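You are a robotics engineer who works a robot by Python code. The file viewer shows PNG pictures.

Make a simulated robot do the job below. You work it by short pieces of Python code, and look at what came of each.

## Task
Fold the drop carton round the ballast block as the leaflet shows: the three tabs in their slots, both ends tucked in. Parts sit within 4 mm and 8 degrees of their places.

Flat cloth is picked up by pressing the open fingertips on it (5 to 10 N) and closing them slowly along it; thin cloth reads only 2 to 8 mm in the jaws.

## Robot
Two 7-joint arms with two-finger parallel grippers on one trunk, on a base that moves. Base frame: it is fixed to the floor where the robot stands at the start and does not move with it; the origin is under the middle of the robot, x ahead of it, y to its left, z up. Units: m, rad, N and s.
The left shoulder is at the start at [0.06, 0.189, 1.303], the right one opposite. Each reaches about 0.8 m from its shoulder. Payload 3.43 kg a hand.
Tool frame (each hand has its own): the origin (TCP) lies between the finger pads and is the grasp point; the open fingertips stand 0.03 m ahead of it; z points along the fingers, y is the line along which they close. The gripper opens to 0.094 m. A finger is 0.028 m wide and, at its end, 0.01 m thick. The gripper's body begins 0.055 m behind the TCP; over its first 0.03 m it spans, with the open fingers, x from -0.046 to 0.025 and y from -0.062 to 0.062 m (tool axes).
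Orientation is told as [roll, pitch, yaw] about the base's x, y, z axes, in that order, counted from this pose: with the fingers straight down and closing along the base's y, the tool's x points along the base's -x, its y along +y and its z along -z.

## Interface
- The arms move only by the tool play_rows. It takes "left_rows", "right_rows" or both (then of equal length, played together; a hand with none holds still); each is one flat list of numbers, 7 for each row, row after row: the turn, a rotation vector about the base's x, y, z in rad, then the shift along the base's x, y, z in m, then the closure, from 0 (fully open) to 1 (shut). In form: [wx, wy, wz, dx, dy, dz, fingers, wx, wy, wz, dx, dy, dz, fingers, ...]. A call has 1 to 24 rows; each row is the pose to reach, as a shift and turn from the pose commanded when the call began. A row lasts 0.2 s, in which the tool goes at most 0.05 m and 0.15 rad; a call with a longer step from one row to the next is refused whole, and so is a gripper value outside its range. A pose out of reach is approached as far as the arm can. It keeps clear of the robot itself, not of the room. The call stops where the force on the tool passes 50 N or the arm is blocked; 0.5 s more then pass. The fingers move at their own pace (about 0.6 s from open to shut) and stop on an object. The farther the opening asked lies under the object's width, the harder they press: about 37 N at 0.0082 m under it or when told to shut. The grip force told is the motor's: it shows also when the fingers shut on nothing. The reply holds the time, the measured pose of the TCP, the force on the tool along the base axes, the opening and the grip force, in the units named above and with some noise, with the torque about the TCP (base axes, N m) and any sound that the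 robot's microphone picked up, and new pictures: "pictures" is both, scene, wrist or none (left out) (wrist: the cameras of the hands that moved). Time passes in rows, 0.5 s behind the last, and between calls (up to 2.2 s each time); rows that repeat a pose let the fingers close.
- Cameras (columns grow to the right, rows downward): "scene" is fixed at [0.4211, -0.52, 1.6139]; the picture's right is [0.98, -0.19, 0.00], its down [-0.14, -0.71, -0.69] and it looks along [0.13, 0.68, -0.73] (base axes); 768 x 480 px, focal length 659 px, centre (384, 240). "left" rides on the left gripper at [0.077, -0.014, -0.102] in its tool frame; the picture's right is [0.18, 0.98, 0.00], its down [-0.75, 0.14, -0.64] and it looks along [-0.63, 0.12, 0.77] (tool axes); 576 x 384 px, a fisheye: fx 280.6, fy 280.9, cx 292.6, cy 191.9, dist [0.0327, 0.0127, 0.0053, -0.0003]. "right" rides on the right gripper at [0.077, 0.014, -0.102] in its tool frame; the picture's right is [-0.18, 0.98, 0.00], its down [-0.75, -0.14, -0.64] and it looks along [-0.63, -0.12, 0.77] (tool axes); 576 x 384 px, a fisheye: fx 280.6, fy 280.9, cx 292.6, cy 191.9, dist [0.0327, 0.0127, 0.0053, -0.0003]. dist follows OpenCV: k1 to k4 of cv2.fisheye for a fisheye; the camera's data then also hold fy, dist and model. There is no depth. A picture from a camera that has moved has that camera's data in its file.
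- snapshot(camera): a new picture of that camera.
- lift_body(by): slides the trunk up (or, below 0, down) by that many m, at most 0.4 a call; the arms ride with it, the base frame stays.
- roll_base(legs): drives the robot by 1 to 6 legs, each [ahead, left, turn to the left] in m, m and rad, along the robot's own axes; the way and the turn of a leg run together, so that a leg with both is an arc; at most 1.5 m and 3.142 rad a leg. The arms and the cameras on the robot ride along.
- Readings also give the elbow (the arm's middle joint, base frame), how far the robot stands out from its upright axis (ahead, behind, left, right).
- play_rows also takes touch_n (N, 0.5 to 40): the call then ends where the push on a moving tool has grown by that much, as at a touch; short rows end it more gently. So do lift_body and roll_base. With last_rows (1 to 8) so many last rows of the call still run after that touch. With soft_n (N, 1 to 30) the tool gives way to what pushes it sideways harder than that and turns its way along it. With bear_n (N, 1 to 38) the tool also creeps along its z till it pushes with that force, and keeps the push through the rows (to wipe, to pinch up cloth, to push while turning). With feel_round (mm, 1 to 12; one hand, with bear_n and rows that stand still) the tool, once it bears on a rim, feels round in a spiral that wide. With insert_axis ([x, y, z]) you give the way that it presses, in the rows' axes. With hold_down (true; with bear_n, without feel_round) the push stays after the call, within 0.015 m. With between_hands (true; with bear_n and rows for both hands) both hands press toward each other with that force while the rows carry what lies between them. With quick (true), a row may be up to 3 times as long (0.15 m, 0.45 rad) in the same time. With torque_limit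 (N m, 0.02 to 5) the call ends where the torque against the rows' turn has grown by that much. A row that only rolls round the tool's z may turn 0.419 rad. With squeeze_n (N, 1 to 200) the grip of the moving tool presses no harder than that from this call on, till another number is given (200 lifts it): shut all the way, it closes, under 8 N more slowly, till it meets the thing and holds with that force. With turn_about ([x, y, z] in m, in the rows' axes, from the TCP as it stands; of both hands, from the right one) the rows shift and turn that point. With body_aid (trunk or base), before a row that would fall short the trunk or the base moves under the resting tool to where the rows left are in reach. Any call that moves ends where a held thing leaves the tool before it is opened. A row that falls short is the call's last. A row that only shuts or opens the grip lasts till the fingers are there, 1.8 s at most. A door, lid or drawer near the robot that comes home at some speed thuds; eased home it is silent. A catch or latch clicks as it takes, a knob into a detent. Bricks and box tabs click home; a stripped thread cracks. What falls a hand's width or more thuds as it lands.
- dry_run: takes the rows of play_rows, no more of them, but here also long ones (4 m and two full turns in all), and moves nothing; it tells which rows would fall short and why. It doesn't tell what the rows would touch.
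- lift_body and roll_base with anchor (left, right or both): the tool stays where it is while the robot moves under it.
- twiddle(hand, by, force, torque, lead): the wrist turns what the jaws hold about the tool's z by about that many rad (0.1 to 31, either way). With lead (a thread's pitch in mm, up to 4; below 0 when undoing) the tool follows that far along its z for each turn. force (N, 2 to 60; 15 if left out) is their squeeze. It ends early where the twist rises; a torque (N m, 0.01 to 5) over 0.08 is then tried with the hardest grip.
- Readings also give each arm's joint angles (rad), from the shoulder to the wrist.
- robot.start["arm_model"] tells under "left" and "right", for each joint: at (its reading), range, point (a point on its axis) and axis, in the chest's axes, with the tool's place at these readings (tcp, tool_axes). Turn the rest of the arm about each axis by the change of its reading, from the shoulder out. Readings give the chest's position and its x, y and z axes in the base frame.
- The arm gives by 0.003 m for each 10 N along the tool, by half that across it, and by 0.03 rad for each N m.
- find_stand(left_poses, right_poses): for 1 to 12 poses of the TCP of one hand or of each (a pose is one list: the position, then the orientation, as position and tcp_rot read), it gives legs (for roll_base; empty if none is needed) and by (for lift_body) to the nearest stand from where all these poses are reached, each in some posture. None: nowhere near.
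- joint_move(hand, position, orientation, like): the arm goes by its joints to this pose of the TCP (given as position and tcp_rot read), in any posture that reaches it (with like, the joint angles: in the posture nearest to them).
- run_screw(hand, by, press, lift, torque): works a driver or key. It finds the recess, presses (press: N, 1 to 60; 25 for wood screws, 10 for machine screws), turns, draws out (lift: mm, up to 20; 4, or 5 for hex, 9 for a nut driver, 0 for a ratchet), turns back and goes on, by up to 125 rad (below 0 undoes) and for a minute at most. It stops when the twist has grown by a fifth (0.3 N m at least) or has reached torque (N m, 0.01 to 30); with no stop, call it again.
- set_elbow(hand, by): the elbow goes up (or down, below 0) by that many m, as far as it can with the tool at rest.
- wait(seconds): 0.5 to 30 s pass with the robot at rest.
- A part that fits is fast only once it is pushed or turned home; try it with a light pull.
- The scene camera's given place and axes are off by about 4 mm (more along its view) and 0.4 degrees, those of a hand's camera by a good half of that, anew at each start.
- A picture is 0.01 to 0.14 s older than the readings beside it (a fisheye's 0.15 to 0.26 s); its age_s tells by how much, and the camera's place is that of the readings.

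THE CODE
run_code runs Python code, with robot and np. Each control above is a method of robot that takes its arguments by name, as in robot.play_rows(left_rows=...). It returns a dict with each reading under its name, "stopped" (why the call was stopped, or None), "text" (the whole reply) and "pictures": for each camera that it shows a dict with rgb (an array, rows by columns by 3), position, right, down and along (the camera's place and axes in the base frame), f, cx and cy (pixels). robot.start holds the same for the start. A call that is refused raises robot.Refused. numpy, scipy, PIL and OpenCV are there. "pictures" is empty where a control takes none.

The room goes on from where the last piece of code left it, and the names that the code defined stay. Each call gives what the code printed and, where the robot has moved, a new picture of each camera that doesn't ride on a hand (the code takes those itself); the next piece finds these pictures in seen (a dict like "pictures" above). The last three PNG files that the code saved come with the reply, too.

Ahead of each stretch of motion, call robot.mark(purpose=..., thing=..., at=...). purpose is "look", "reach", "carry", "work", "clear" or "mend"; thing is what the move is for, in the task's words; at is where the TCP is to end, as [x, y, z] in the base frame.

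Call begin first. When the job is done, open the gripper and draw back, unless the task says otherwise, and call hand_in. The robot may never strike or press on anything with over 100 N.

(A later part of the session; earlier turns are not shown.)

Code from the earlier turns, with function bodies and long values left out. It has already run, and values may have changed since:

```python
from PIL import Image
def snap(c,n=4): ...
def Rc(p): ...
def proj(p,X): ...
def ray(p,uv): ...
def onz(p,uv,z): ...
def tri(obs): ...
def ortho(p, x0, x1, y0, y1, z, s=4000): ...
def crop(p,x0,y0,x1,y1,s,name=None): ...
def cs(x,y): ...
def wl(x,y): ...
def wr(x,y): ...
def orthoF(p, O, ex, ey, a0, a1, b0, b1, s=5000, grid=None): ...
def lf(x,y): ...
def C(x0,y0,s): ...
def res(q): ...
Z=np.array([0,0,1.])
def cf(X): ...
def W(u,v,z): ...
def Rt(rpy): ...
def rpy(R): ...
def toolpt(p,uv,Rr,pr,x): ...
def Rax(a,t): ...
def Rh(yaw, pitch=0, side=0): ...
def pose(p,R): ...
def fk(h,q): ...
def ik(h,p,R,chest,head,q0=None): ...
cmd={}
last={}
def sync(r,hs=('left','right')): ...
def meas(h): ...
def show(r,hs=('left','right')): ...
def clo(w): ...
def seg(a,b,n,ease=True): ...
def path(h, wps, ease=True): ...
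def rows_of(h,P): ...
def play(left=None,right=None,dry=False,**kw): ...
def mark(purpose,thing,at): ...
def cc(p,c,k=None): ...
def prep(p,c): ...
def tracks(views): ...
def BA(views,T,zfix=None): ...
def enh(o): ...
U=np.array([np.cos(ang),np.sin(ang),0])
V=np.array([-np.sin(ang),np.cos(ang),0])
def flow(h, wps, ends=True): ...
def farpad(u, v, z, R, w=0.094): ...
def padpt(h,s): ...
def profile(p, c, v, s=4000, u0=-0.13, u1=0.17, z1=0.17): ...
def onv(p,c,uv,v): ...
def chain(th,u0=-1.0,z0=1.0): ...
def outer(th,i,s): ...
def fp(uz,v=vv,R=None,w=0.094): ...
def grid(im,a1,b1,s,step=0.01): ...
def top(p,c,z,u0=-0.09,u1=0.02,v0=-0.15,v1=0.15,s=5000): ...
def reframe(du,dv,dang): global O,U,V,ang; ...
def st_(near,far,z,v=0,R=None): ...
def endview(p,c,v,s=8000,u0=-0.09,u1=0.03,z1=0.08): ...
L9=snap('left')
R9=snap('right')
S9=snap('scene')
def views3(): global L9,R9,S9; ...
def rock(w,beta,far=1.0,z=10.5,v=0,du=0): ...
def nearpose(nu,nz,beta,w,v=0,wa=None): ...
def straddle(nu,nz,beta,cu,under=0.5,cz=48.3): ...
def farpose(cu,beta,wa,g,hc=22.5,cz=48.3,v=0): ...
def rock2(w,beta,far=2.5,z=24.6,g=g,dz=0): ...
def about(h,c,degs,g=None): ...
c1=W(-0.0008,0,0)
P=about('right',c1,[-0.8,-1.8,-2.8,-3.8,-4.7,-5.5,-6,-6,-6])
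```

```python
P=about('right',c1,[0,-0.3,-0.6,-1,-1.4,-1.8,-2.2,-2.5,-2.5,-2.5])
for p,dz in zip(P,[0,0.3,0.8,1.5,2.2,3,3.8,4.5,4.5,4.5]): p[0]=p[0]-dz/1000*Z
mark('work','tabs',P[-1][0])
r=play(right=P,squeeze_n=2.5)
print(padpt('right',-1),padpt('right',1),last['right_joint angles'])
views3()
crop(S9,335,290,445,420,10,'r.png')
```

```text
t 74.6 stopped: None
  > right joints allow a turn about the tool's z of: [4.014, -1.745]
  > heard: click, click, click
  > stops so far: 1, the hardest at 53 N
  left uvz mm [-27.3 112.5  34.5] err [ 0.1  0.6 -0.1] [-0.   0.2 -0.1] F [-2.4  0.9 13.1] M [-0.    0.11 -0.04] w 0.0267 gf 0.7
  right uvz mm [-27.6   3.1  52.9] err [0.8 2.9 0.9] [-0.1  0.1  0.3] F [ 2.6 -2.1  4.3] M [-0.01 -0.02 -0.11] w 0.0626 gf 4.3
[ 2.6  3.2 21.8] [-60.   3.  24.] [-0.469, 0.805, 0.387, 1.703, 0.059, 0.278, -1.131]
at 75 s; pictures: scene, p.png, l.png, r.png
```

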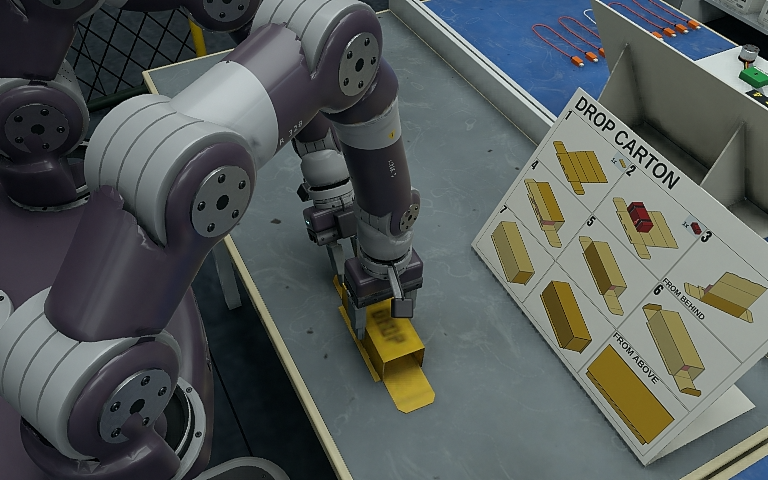

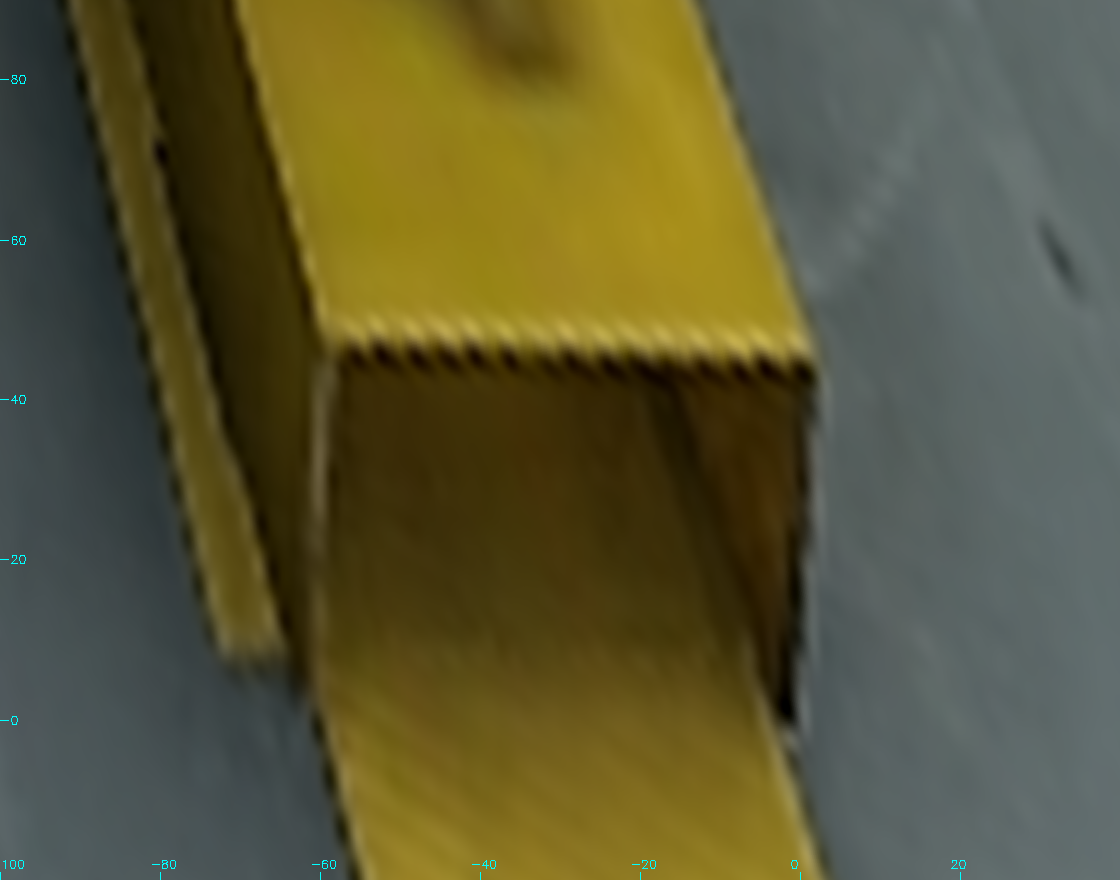

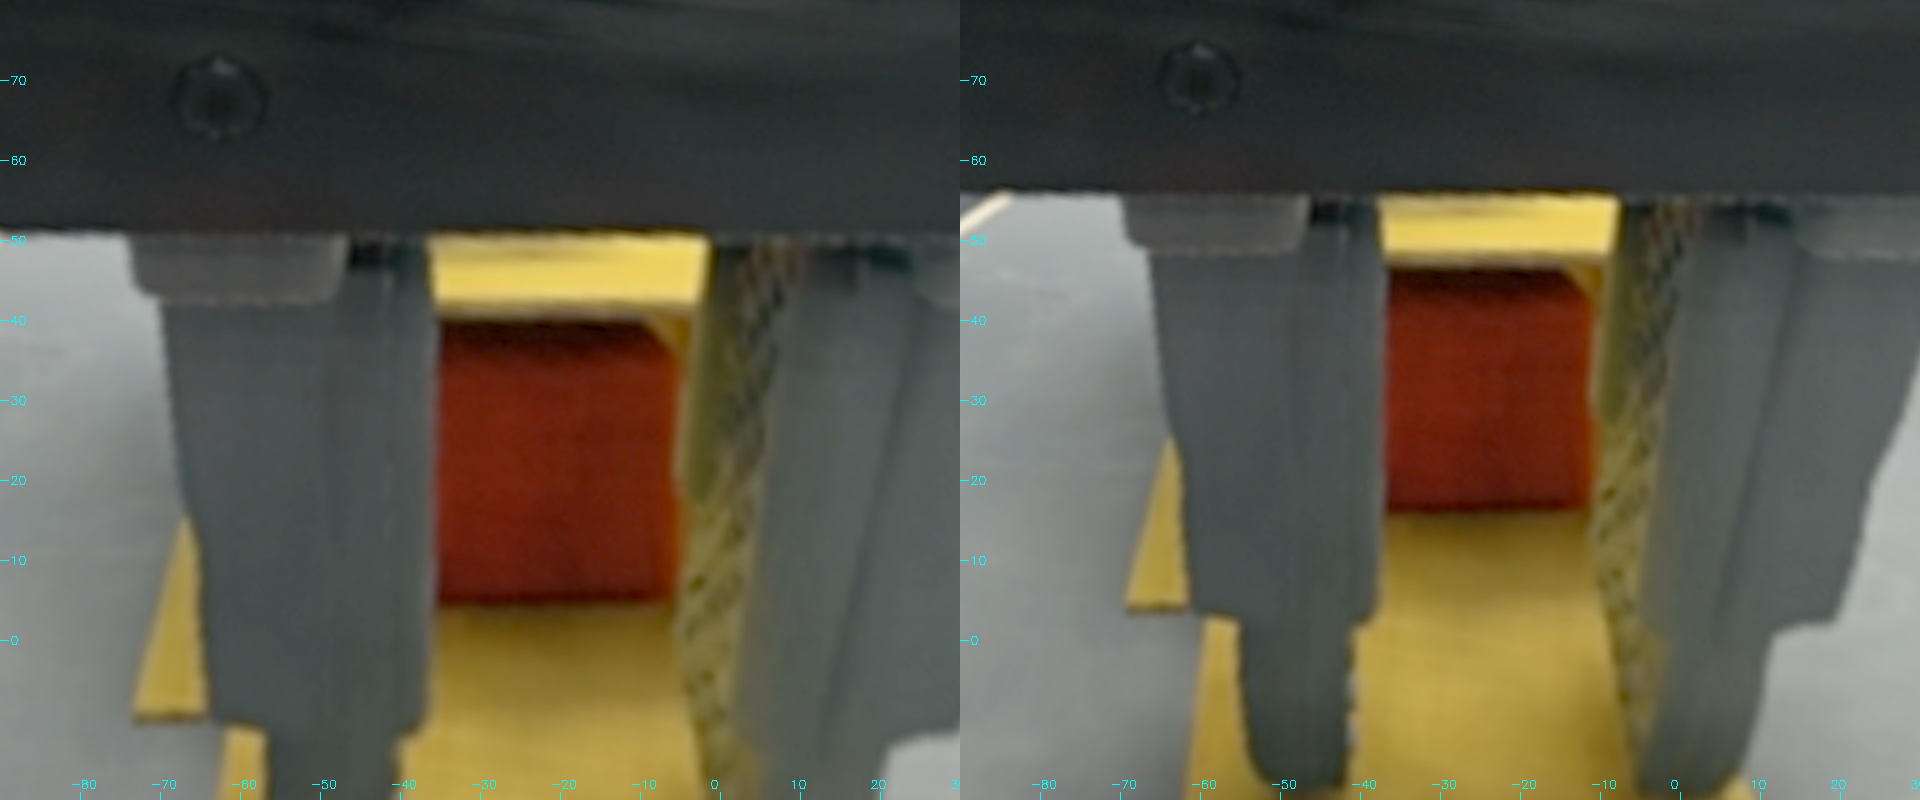

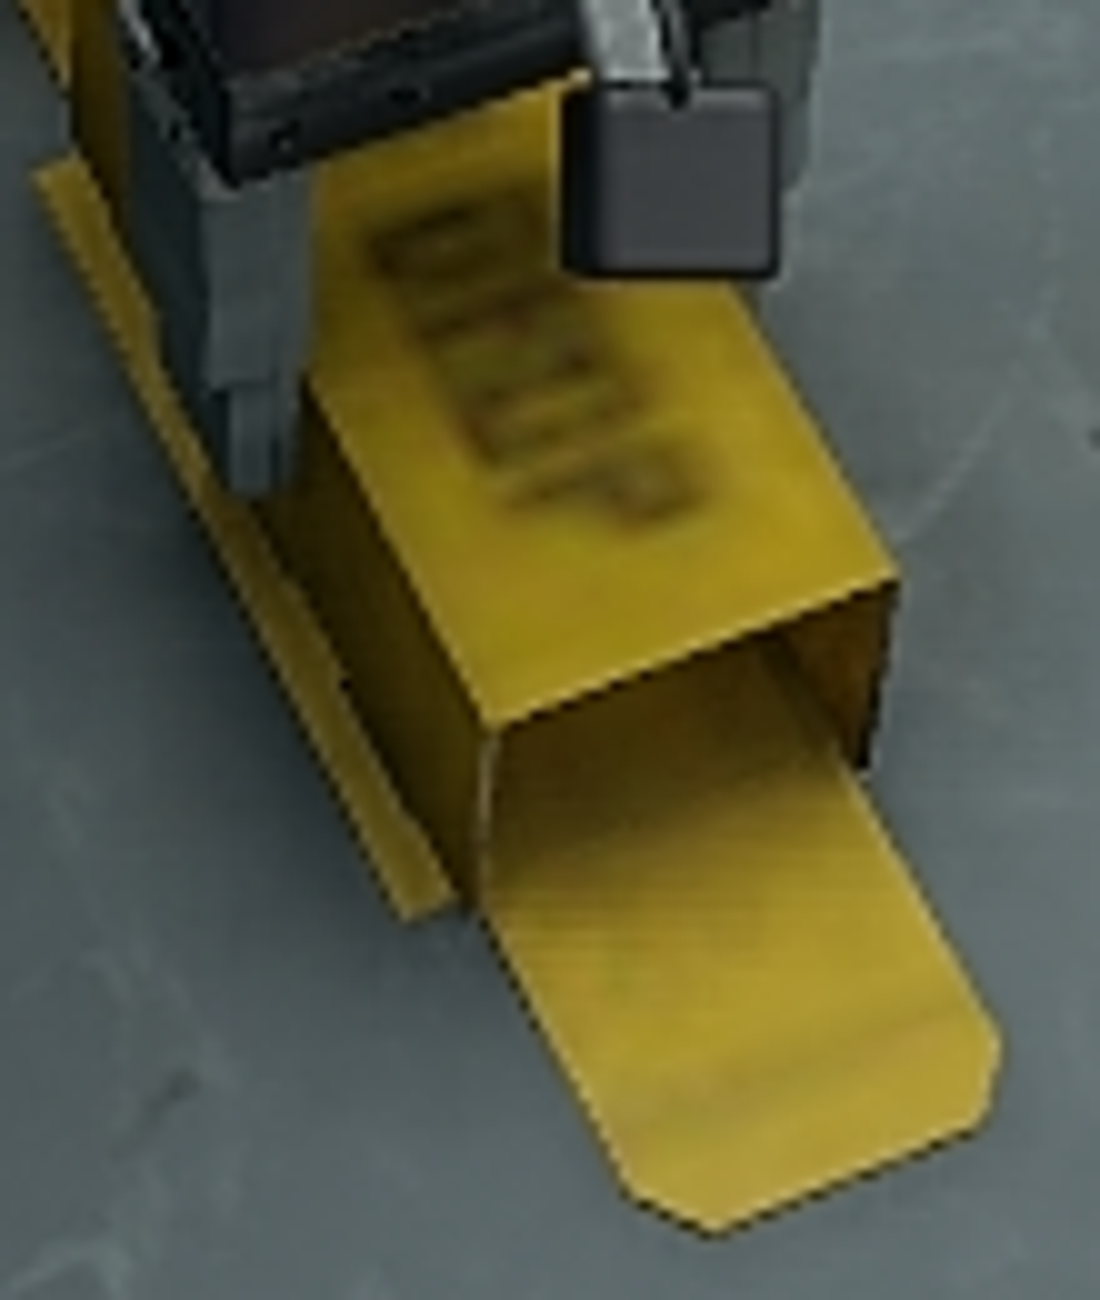

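```python
sync(last,['right'])
p0=cmd['right'][0];g=clo(0.052)
RQ=Rh(90-0.5,-0.5)
P=flow('right',[(p0-0.0022*U-0.0015*Z,RQ,g,3),(p0-0.0026*U-0.0045*Z,RQ,g,3),(None,None,None,2)])
mark('work','tabs',P[-1][0])
r=play(right=P,squeeze_n=12)
print(padpt('right',-1),padpt('right',1),last['right_joint angles'])
views3()
Image.fromarray(np.vstack([top(S9,'scene',0.002),top(R9,'right',0.047),top(L9,'left',0.002)])).save('o.png')
```

```text
max step 0.0013 0.022 rows 8
t 76.3 stopped: None
  > right joints allow a turn about the tool's z of: [4.014, -1.92]
  > stops so far: 1, the hardest at 53 N
  left uvz mm [-27.3 112.5  34.5] err [ 0.1  0.6 -0.1] [-0.   0.1 -0.1] F [-2.2  0.3 12.3] M [-0.03  0.07 -0.03] w 0.0267 gf 0.1
  right uvz mm [-29.2   2.   52.4] err [ 1. -1.  4.] [-0.   0.3  0.1] F [ 5.  -0.3 14.4] M [-0.02  0.15 -0.16] w 0.0627 gf 11.9
[ 2.2  1.8 22.5] [-60.5   2.2  22.3] [-0.482, 0.792, 0.401, 1.723, -0.01, 0.22, -1.044]
at 76 s; pictures: scene, p.png, l.png, o.png
```

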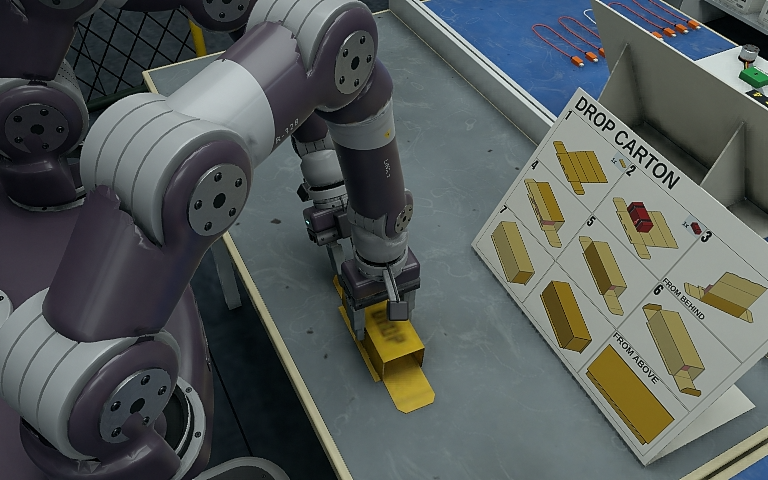

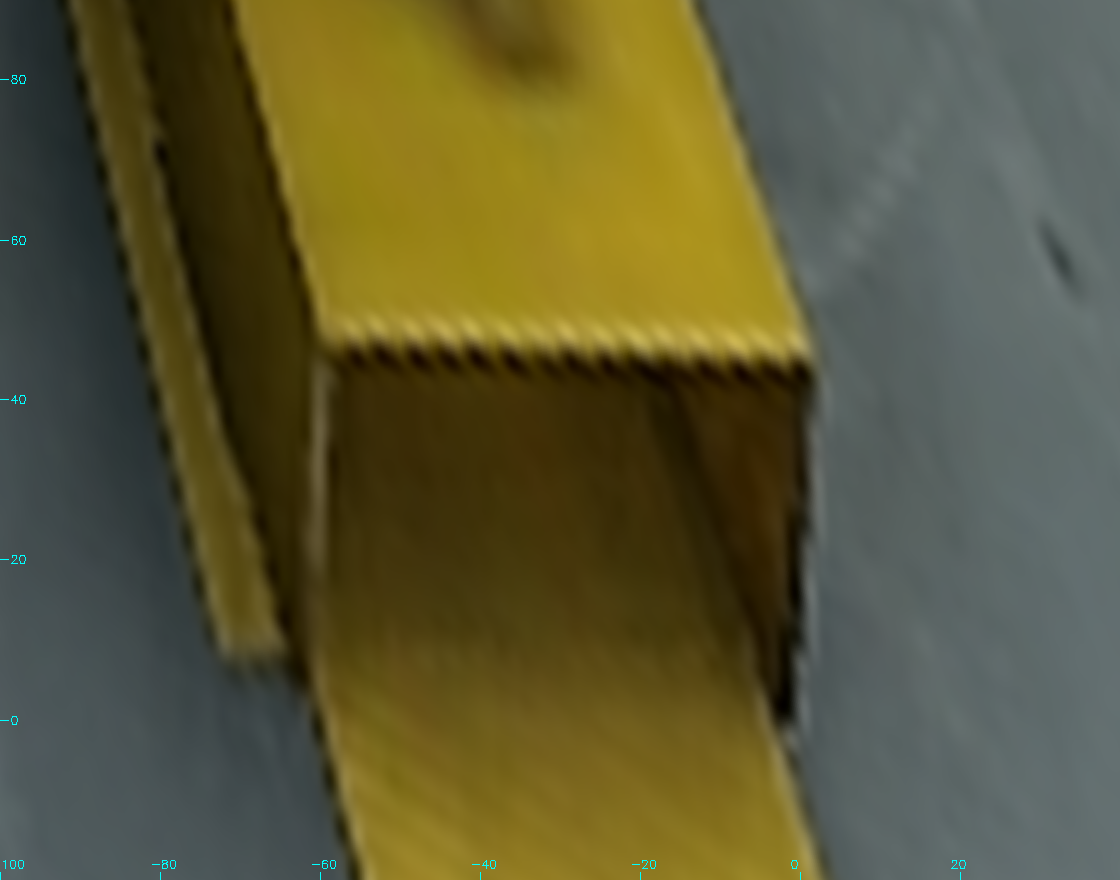

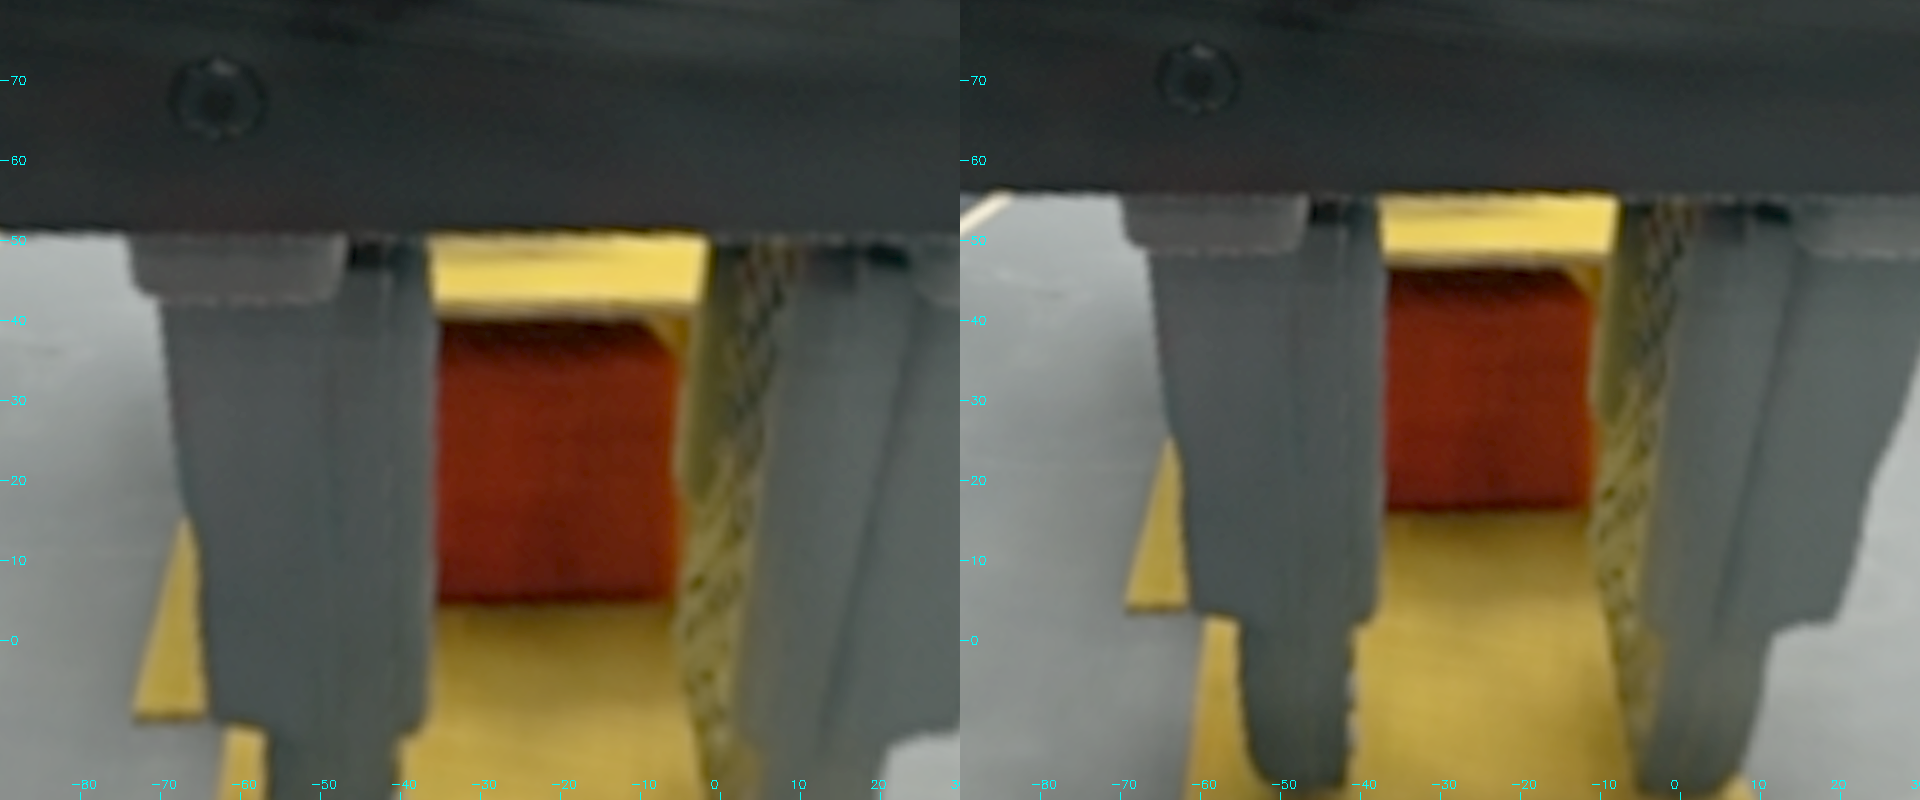

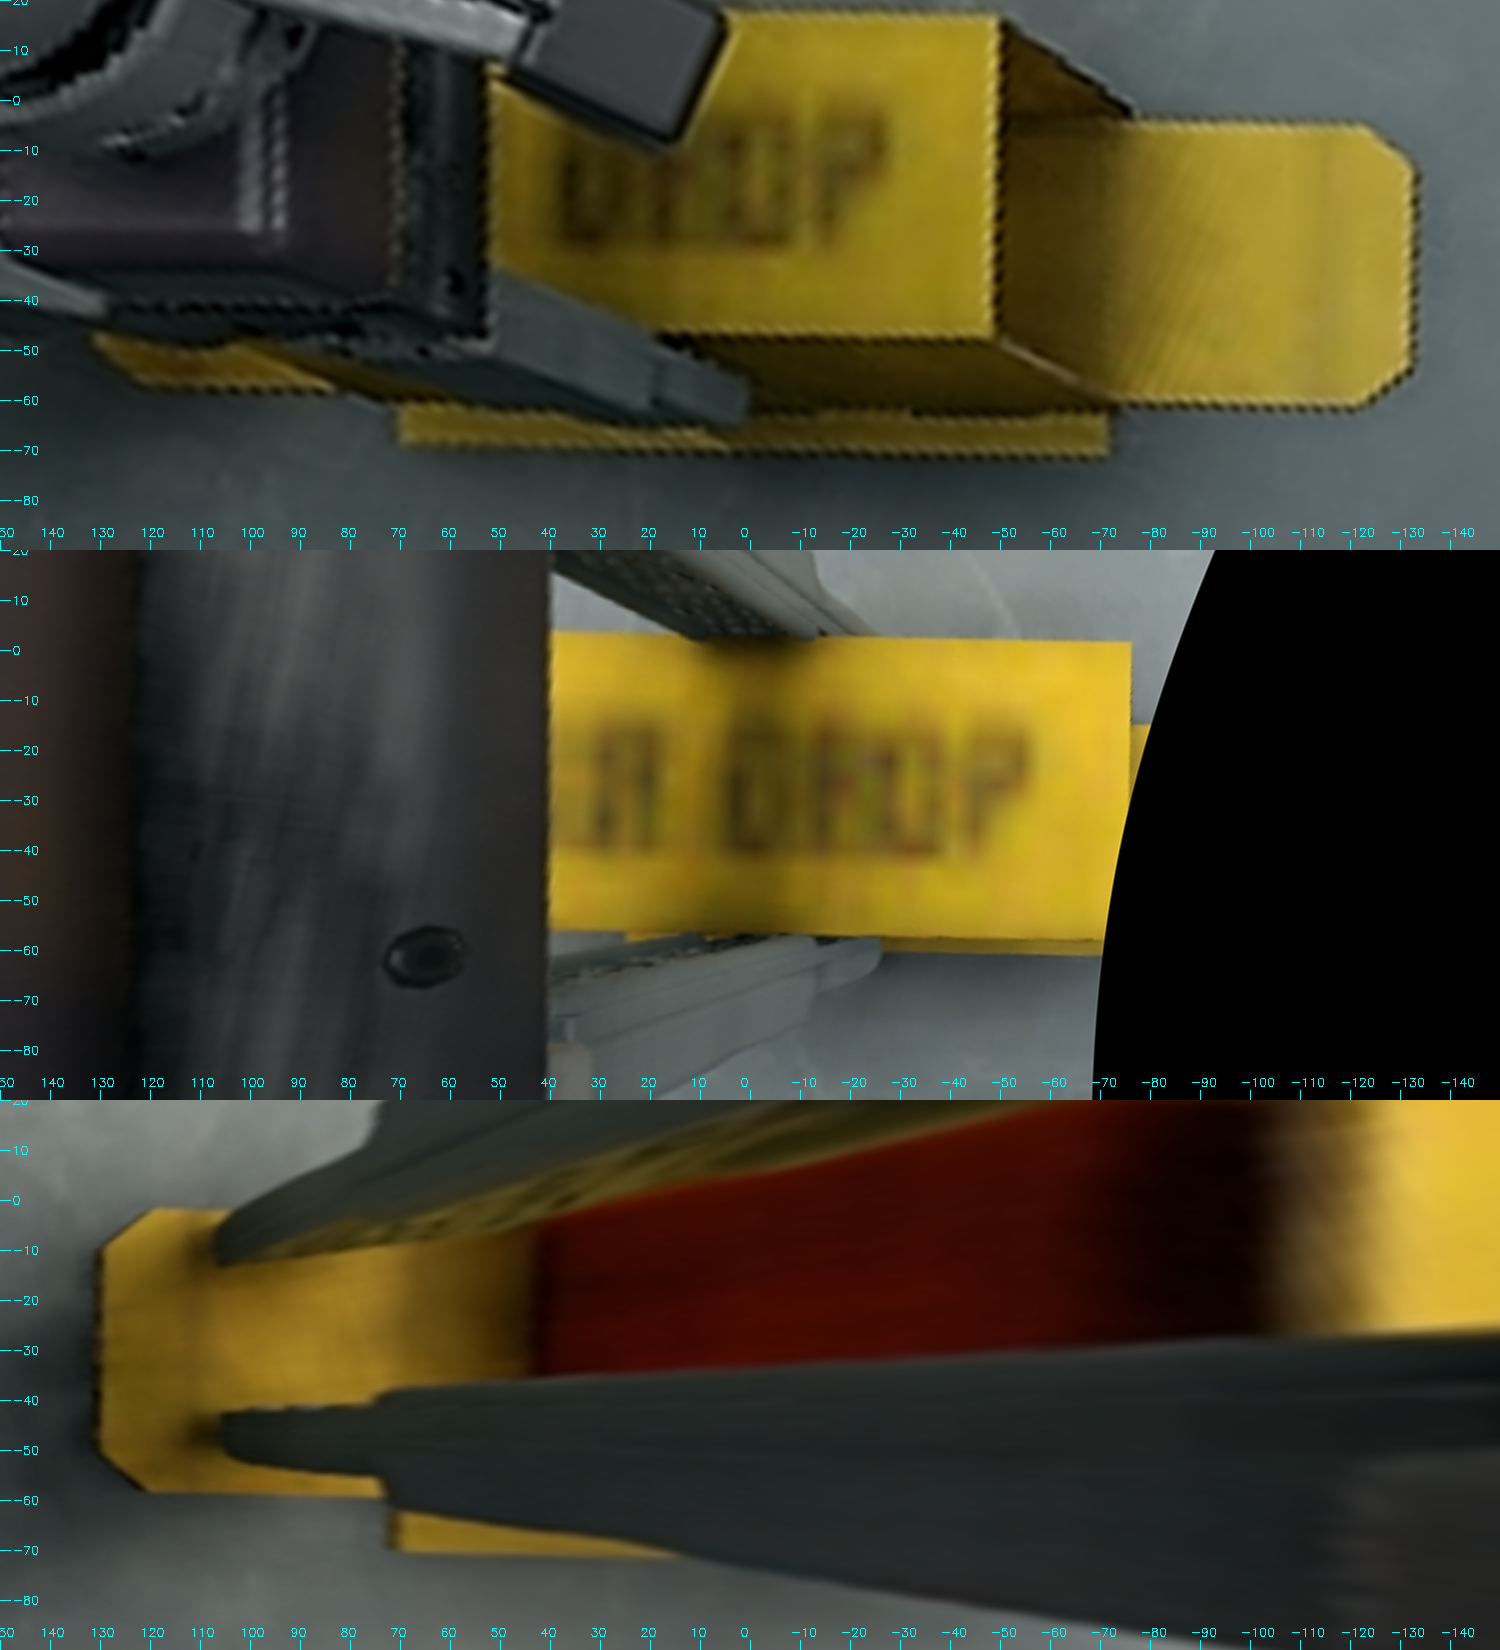

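```python
reframe(-0.0021,-0.0011,-0.7);RS=Rh(90,0)
UC=-29.4
def endpose(h,x,z,tilt,w=16,u=None):
    # inner lower edge of the fingers at distance x from the carton's middle; tilt: top of the hand leans outward
    s=1 if h=='left' else -1
    R=Rh(-90*s,0,s*tilt);u=UC if u is None else u
    return [W(u/1000,s*x/1000,z/1000)-R@np.array([-0.014,0,0.030]),R,clo(w/1000)]
def edge(h):
    p,R=meas(h);q=cf(p+R@np.array([-0.014,0,0.030]))*1000;s=1 if h=='left' else -1
    return 'u %.1f x %.1f z %.1f tilt %.1f'%(q[0],s*q[1],q[2],np.degrees(np.arcsin(-s*R[:,2]@V)))
sync(last,['left']);print(edge('left'))
a=endpose('left',92,24,27);b=endpose('left',122,19,10);c=endpose('left',137,7,-1)
mark('reach','left end',endpose('left',132,0,-1)[0])
PL=flow('left',[(a[0],a[1],None,2),(b[0],b[1],b[2],3),(c[0],c[1],c[2],3),(None,None,None,1)])
PR=path('right',[(cmd['right'][0]+0.0008*U+0.001*Z,None,None,3)])
r=play(PL,PR);print(edge('left'),last['left_joint angles'])
p0=cmd['left'][0];e=float(edge('left').split()[5])
r=play(left=path('left',[(p0-(e-3)/1000*Z,None,None,1),(p0-(e+3)/1000*Z,None,None,6)],ease=False),touch_n=3);print(edge('left'))
L9=snap('left');crop(L9,130,40,450,260,4,'l.png')
Image.fromarray(top(L9,'left',0.002,-0.07,0.01,0.06,0.18,10000)).save('o.png')
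```

```text
u -25.1 x 86.1 z 15.6 tilt 30.2
max step 0.0093 0.116 rows 9
t 78.9 stopped: None
  > left joints allow a turn about the tool's z of: [2.094, -4.363]
  > right joints allow a turn about the tool's z of: [4.014, -1.92]
  > stops so far: 1, the hardest at 53 N
  left uvz mm [-28.  148.8  34.5] err [ 1.4 -1.7 -2.7] [-0.  -0.   0.3] F [-0.2  0.  -0.3] M [-0.02 -0.04  0.02] w 0.0164 gf 0.0
  right uvz mm [-27.2   2.8  52.3] err [ 0.2 -1.   2.9] [-0.   0.3  0.1] F [ 2.   1.3 10.7] M [-0.02  0.11 -0.19] w 0.0627 gf 11.8
u -28.0 x 135.3 z 4.3 tilt -1.0 [-0.192, 0.728, 0.564, 1.724, -0.138, 0.126, -1.279]
t 80.5 stopped: stopped in row 5 (left hand): the force on the tool changed by as much as was asked; the commanded pose now lies on the row's line, as far along as the tool got
  > left joints allow a turn about the tool's z of: [2.094, -4.363]
  > stops so far: 1, the hardest at 53 N
  > stopped in row 5 (left hand): the force on the tool changed by as much as was asked; the commanded pose now lies on the row's line, as far along as the tool got
  left uvz mm [-26.4 150.   30.4] err [0. 0. 0.] [0. 0. 0.] F [0.1 0.6 0.3] M [-0.02 -0.01  0.  ] w 0.0164 gf 0.0
  right uvz mm [-26.9   2.4  52.3] err [ 0.4 -1.4  2.9] [0.1 0.4 0.1] F [-1.1  0.8 -1.3] M [ 0.04  0.01 -0.02] w 0.0626 gf 11.4
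u -26.5 x 136.5 z 0.2 tilt -0.8
at 80 s; pictures: scene, l.png, o.png
```

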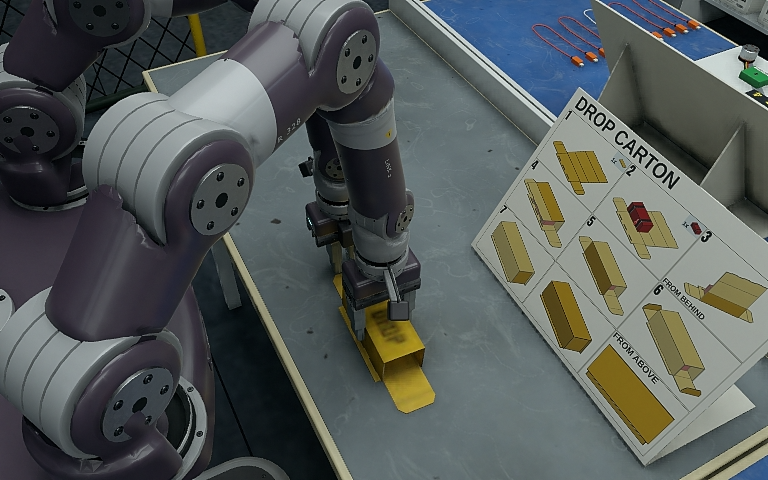

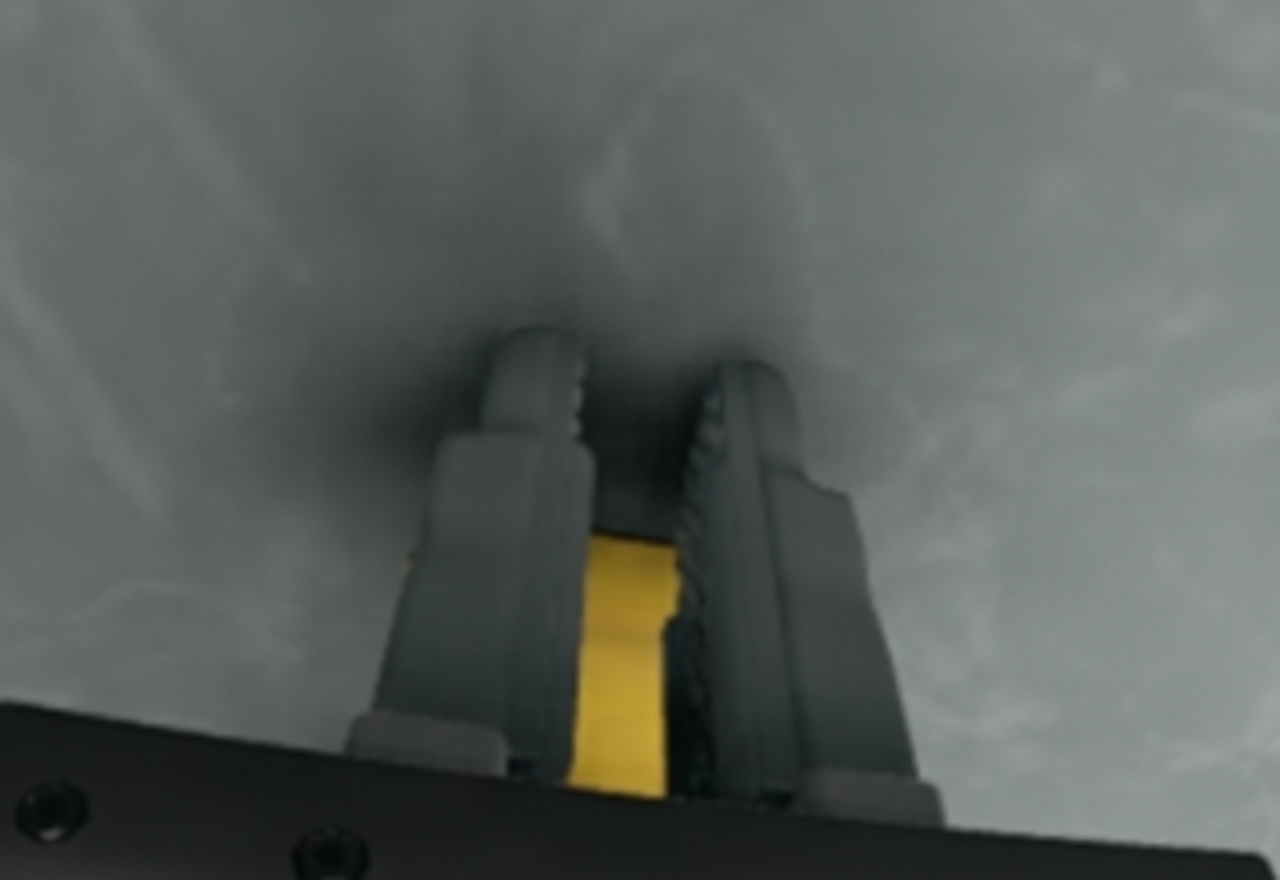

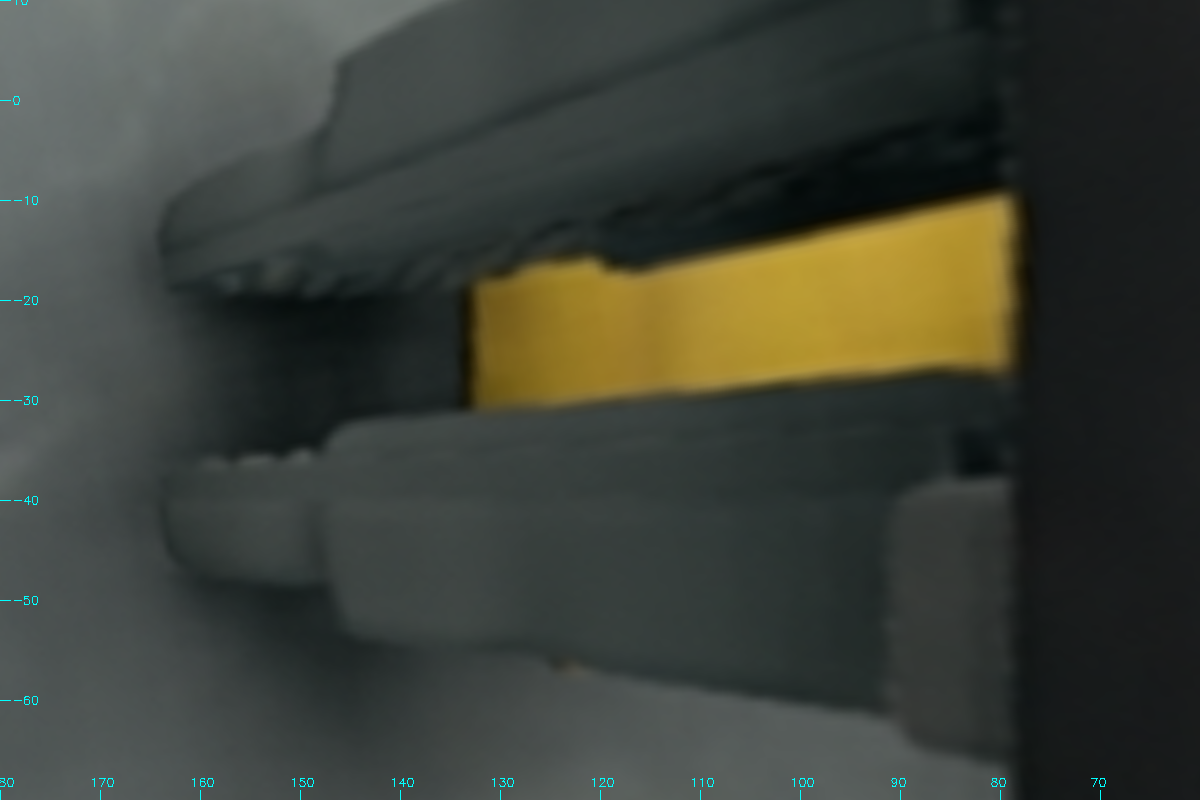

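```python
p0=cmd['left'][0]
mark('reach','left end',p0-0.004*V)
r=play(left=path('left',[(p0-0.0015*V-0.0015*U-0.0001*Z,None,None,1),(p0-0.008*V-0.002*U-0.0001*Z,None,None,6)],ease=False),touch_n=3.5);print(edge('left'))
if r['stopped']:
    p0,R_,g=cmd['left']
    P=[[p0-dx/1000*V+z/1000*Z,R_,g] for dx,z in [(0.8,0.2),(1.5,1.2),(2.0,3),(2.7,5.2),(3.7,7.5),(5.2,9.5),(7.5,10.8),(10,11),(10,11),(10,11)]]
    mark('work','left end',P[-1][0])
    r=play(left=P);print(edge('left'))
L9=snap('left');S9=snap('scene');crop(L9,130,40,450,260,4,'l.png');crop(S9,300,230,400,330,10,'s.png')
```

```text
t 81.9 stopped: stopped in row 5 (left hand): the force on the tool changed by as much as was asked; the commanded pose now lies on the row's line, as far along as the tool got
  > left joints allow a turn about the tool's z of: [2.269, -4.363]
  > stops so far: 1, the hardest at 53 N
  > stopped in row 5 (left hand): the force on the tool changed by as much as was asked; the commanded pose now lies on the row's line, as far along as the tool got
  left uvz mm [-30.1 147.2  29.7] err [0. 0. 0.] [0. 0. 0.] F [-0.2  0.7  0.1] M [ 0.02 -0.    0.01] w 0.0164 gf 0.1
  right uvz mm [-25.8   2.   53. ] err [ 1.6 -1.8  3.6] [-0.1  0.4  0.1] F [-0.1 -0.4 -0.8] M [-0.01  0.03 -0.03] w 0.0626 gf 11.4
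u -30.1 x 133.7 z -0.5 tilt -0.9
t 84.0 stopped: None
  > left joints allow a turn about the tool's z of: [1.92, -4.189]
  > stops so far: 1, the hardest at 53 N
  left uvz mm [-29.1 135.9  42.1] err [ 1.  -1.3  1.4] [0. 0. 0.] F [ 1.  -0.5 -0.5] M [ 0.01 -0.02  0.01] w 0.0164 gf 0.1
  right uvz mm [-25.8   1.9  53. ] err [ 1.6 -1.9  3.6] [-0.1  0.4  0.1] F [-0.2 -0.8 -0.1] M [-0.01  0.04  0.02] w 0.0626 gf 11.2
u -29.1 x 122.4 z 11.9 tilt -0.9
at 84 s; pictures: scene, l.png, s.png
```

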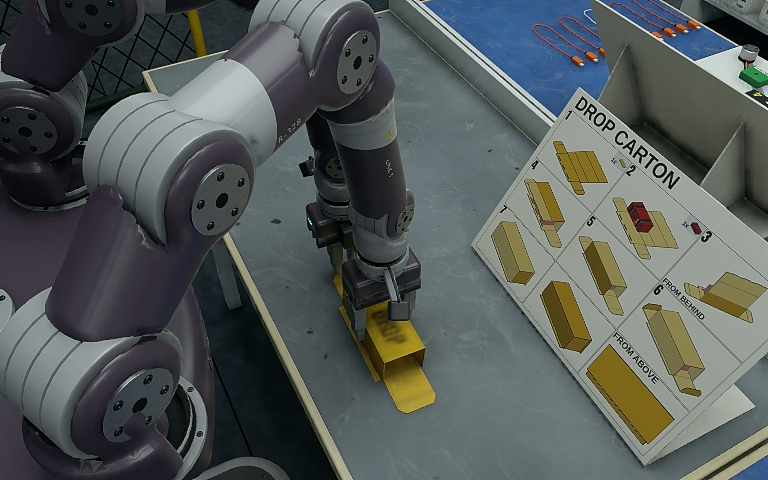

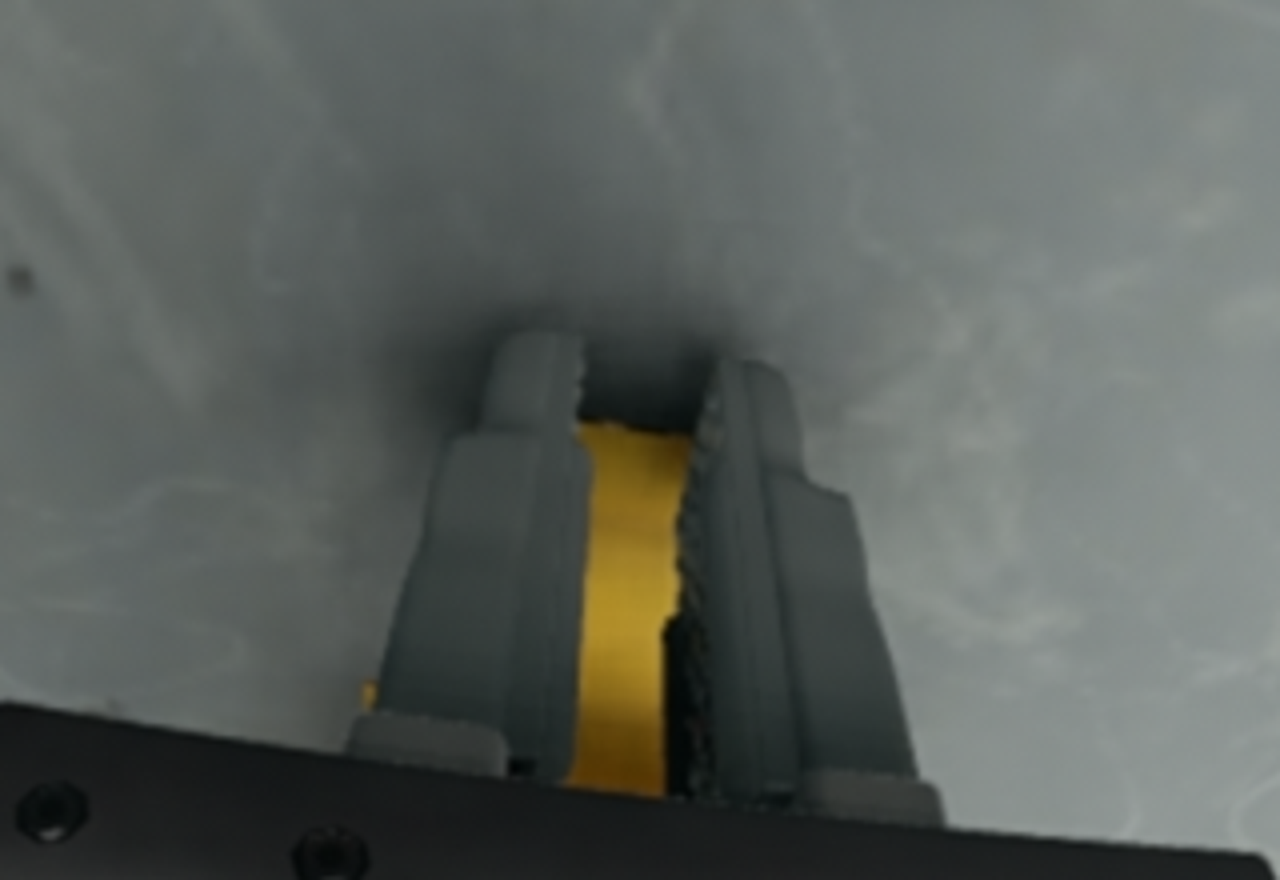

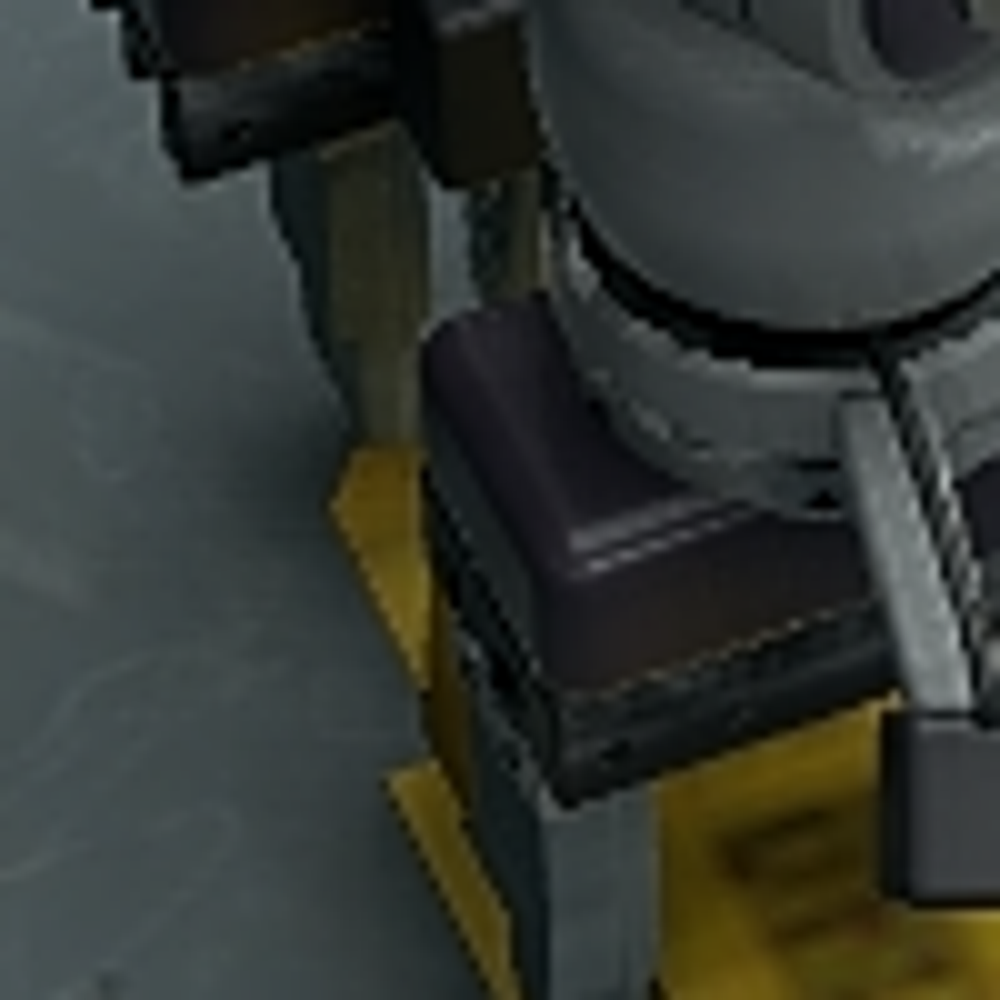

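```python
import inspect
views3()
from PIL import Image
Image.fromarray(L9['rgb']).resize((1152,768),Image.LANCZOS).save('L.png')
Image.fromarray(R9['rgb']).resize((1152,768),Image.LANCZOS).save('R.png')
Image.fromarray(S9['rgb']).resize((1536,960),Image.LANCZOS).save('S.png')
print(edge('left'))
```

```text
u -29.1 x 122.4 z 11.9 tilt -0.9
at 84 s; pictures: L.png, R.png, S.png
```

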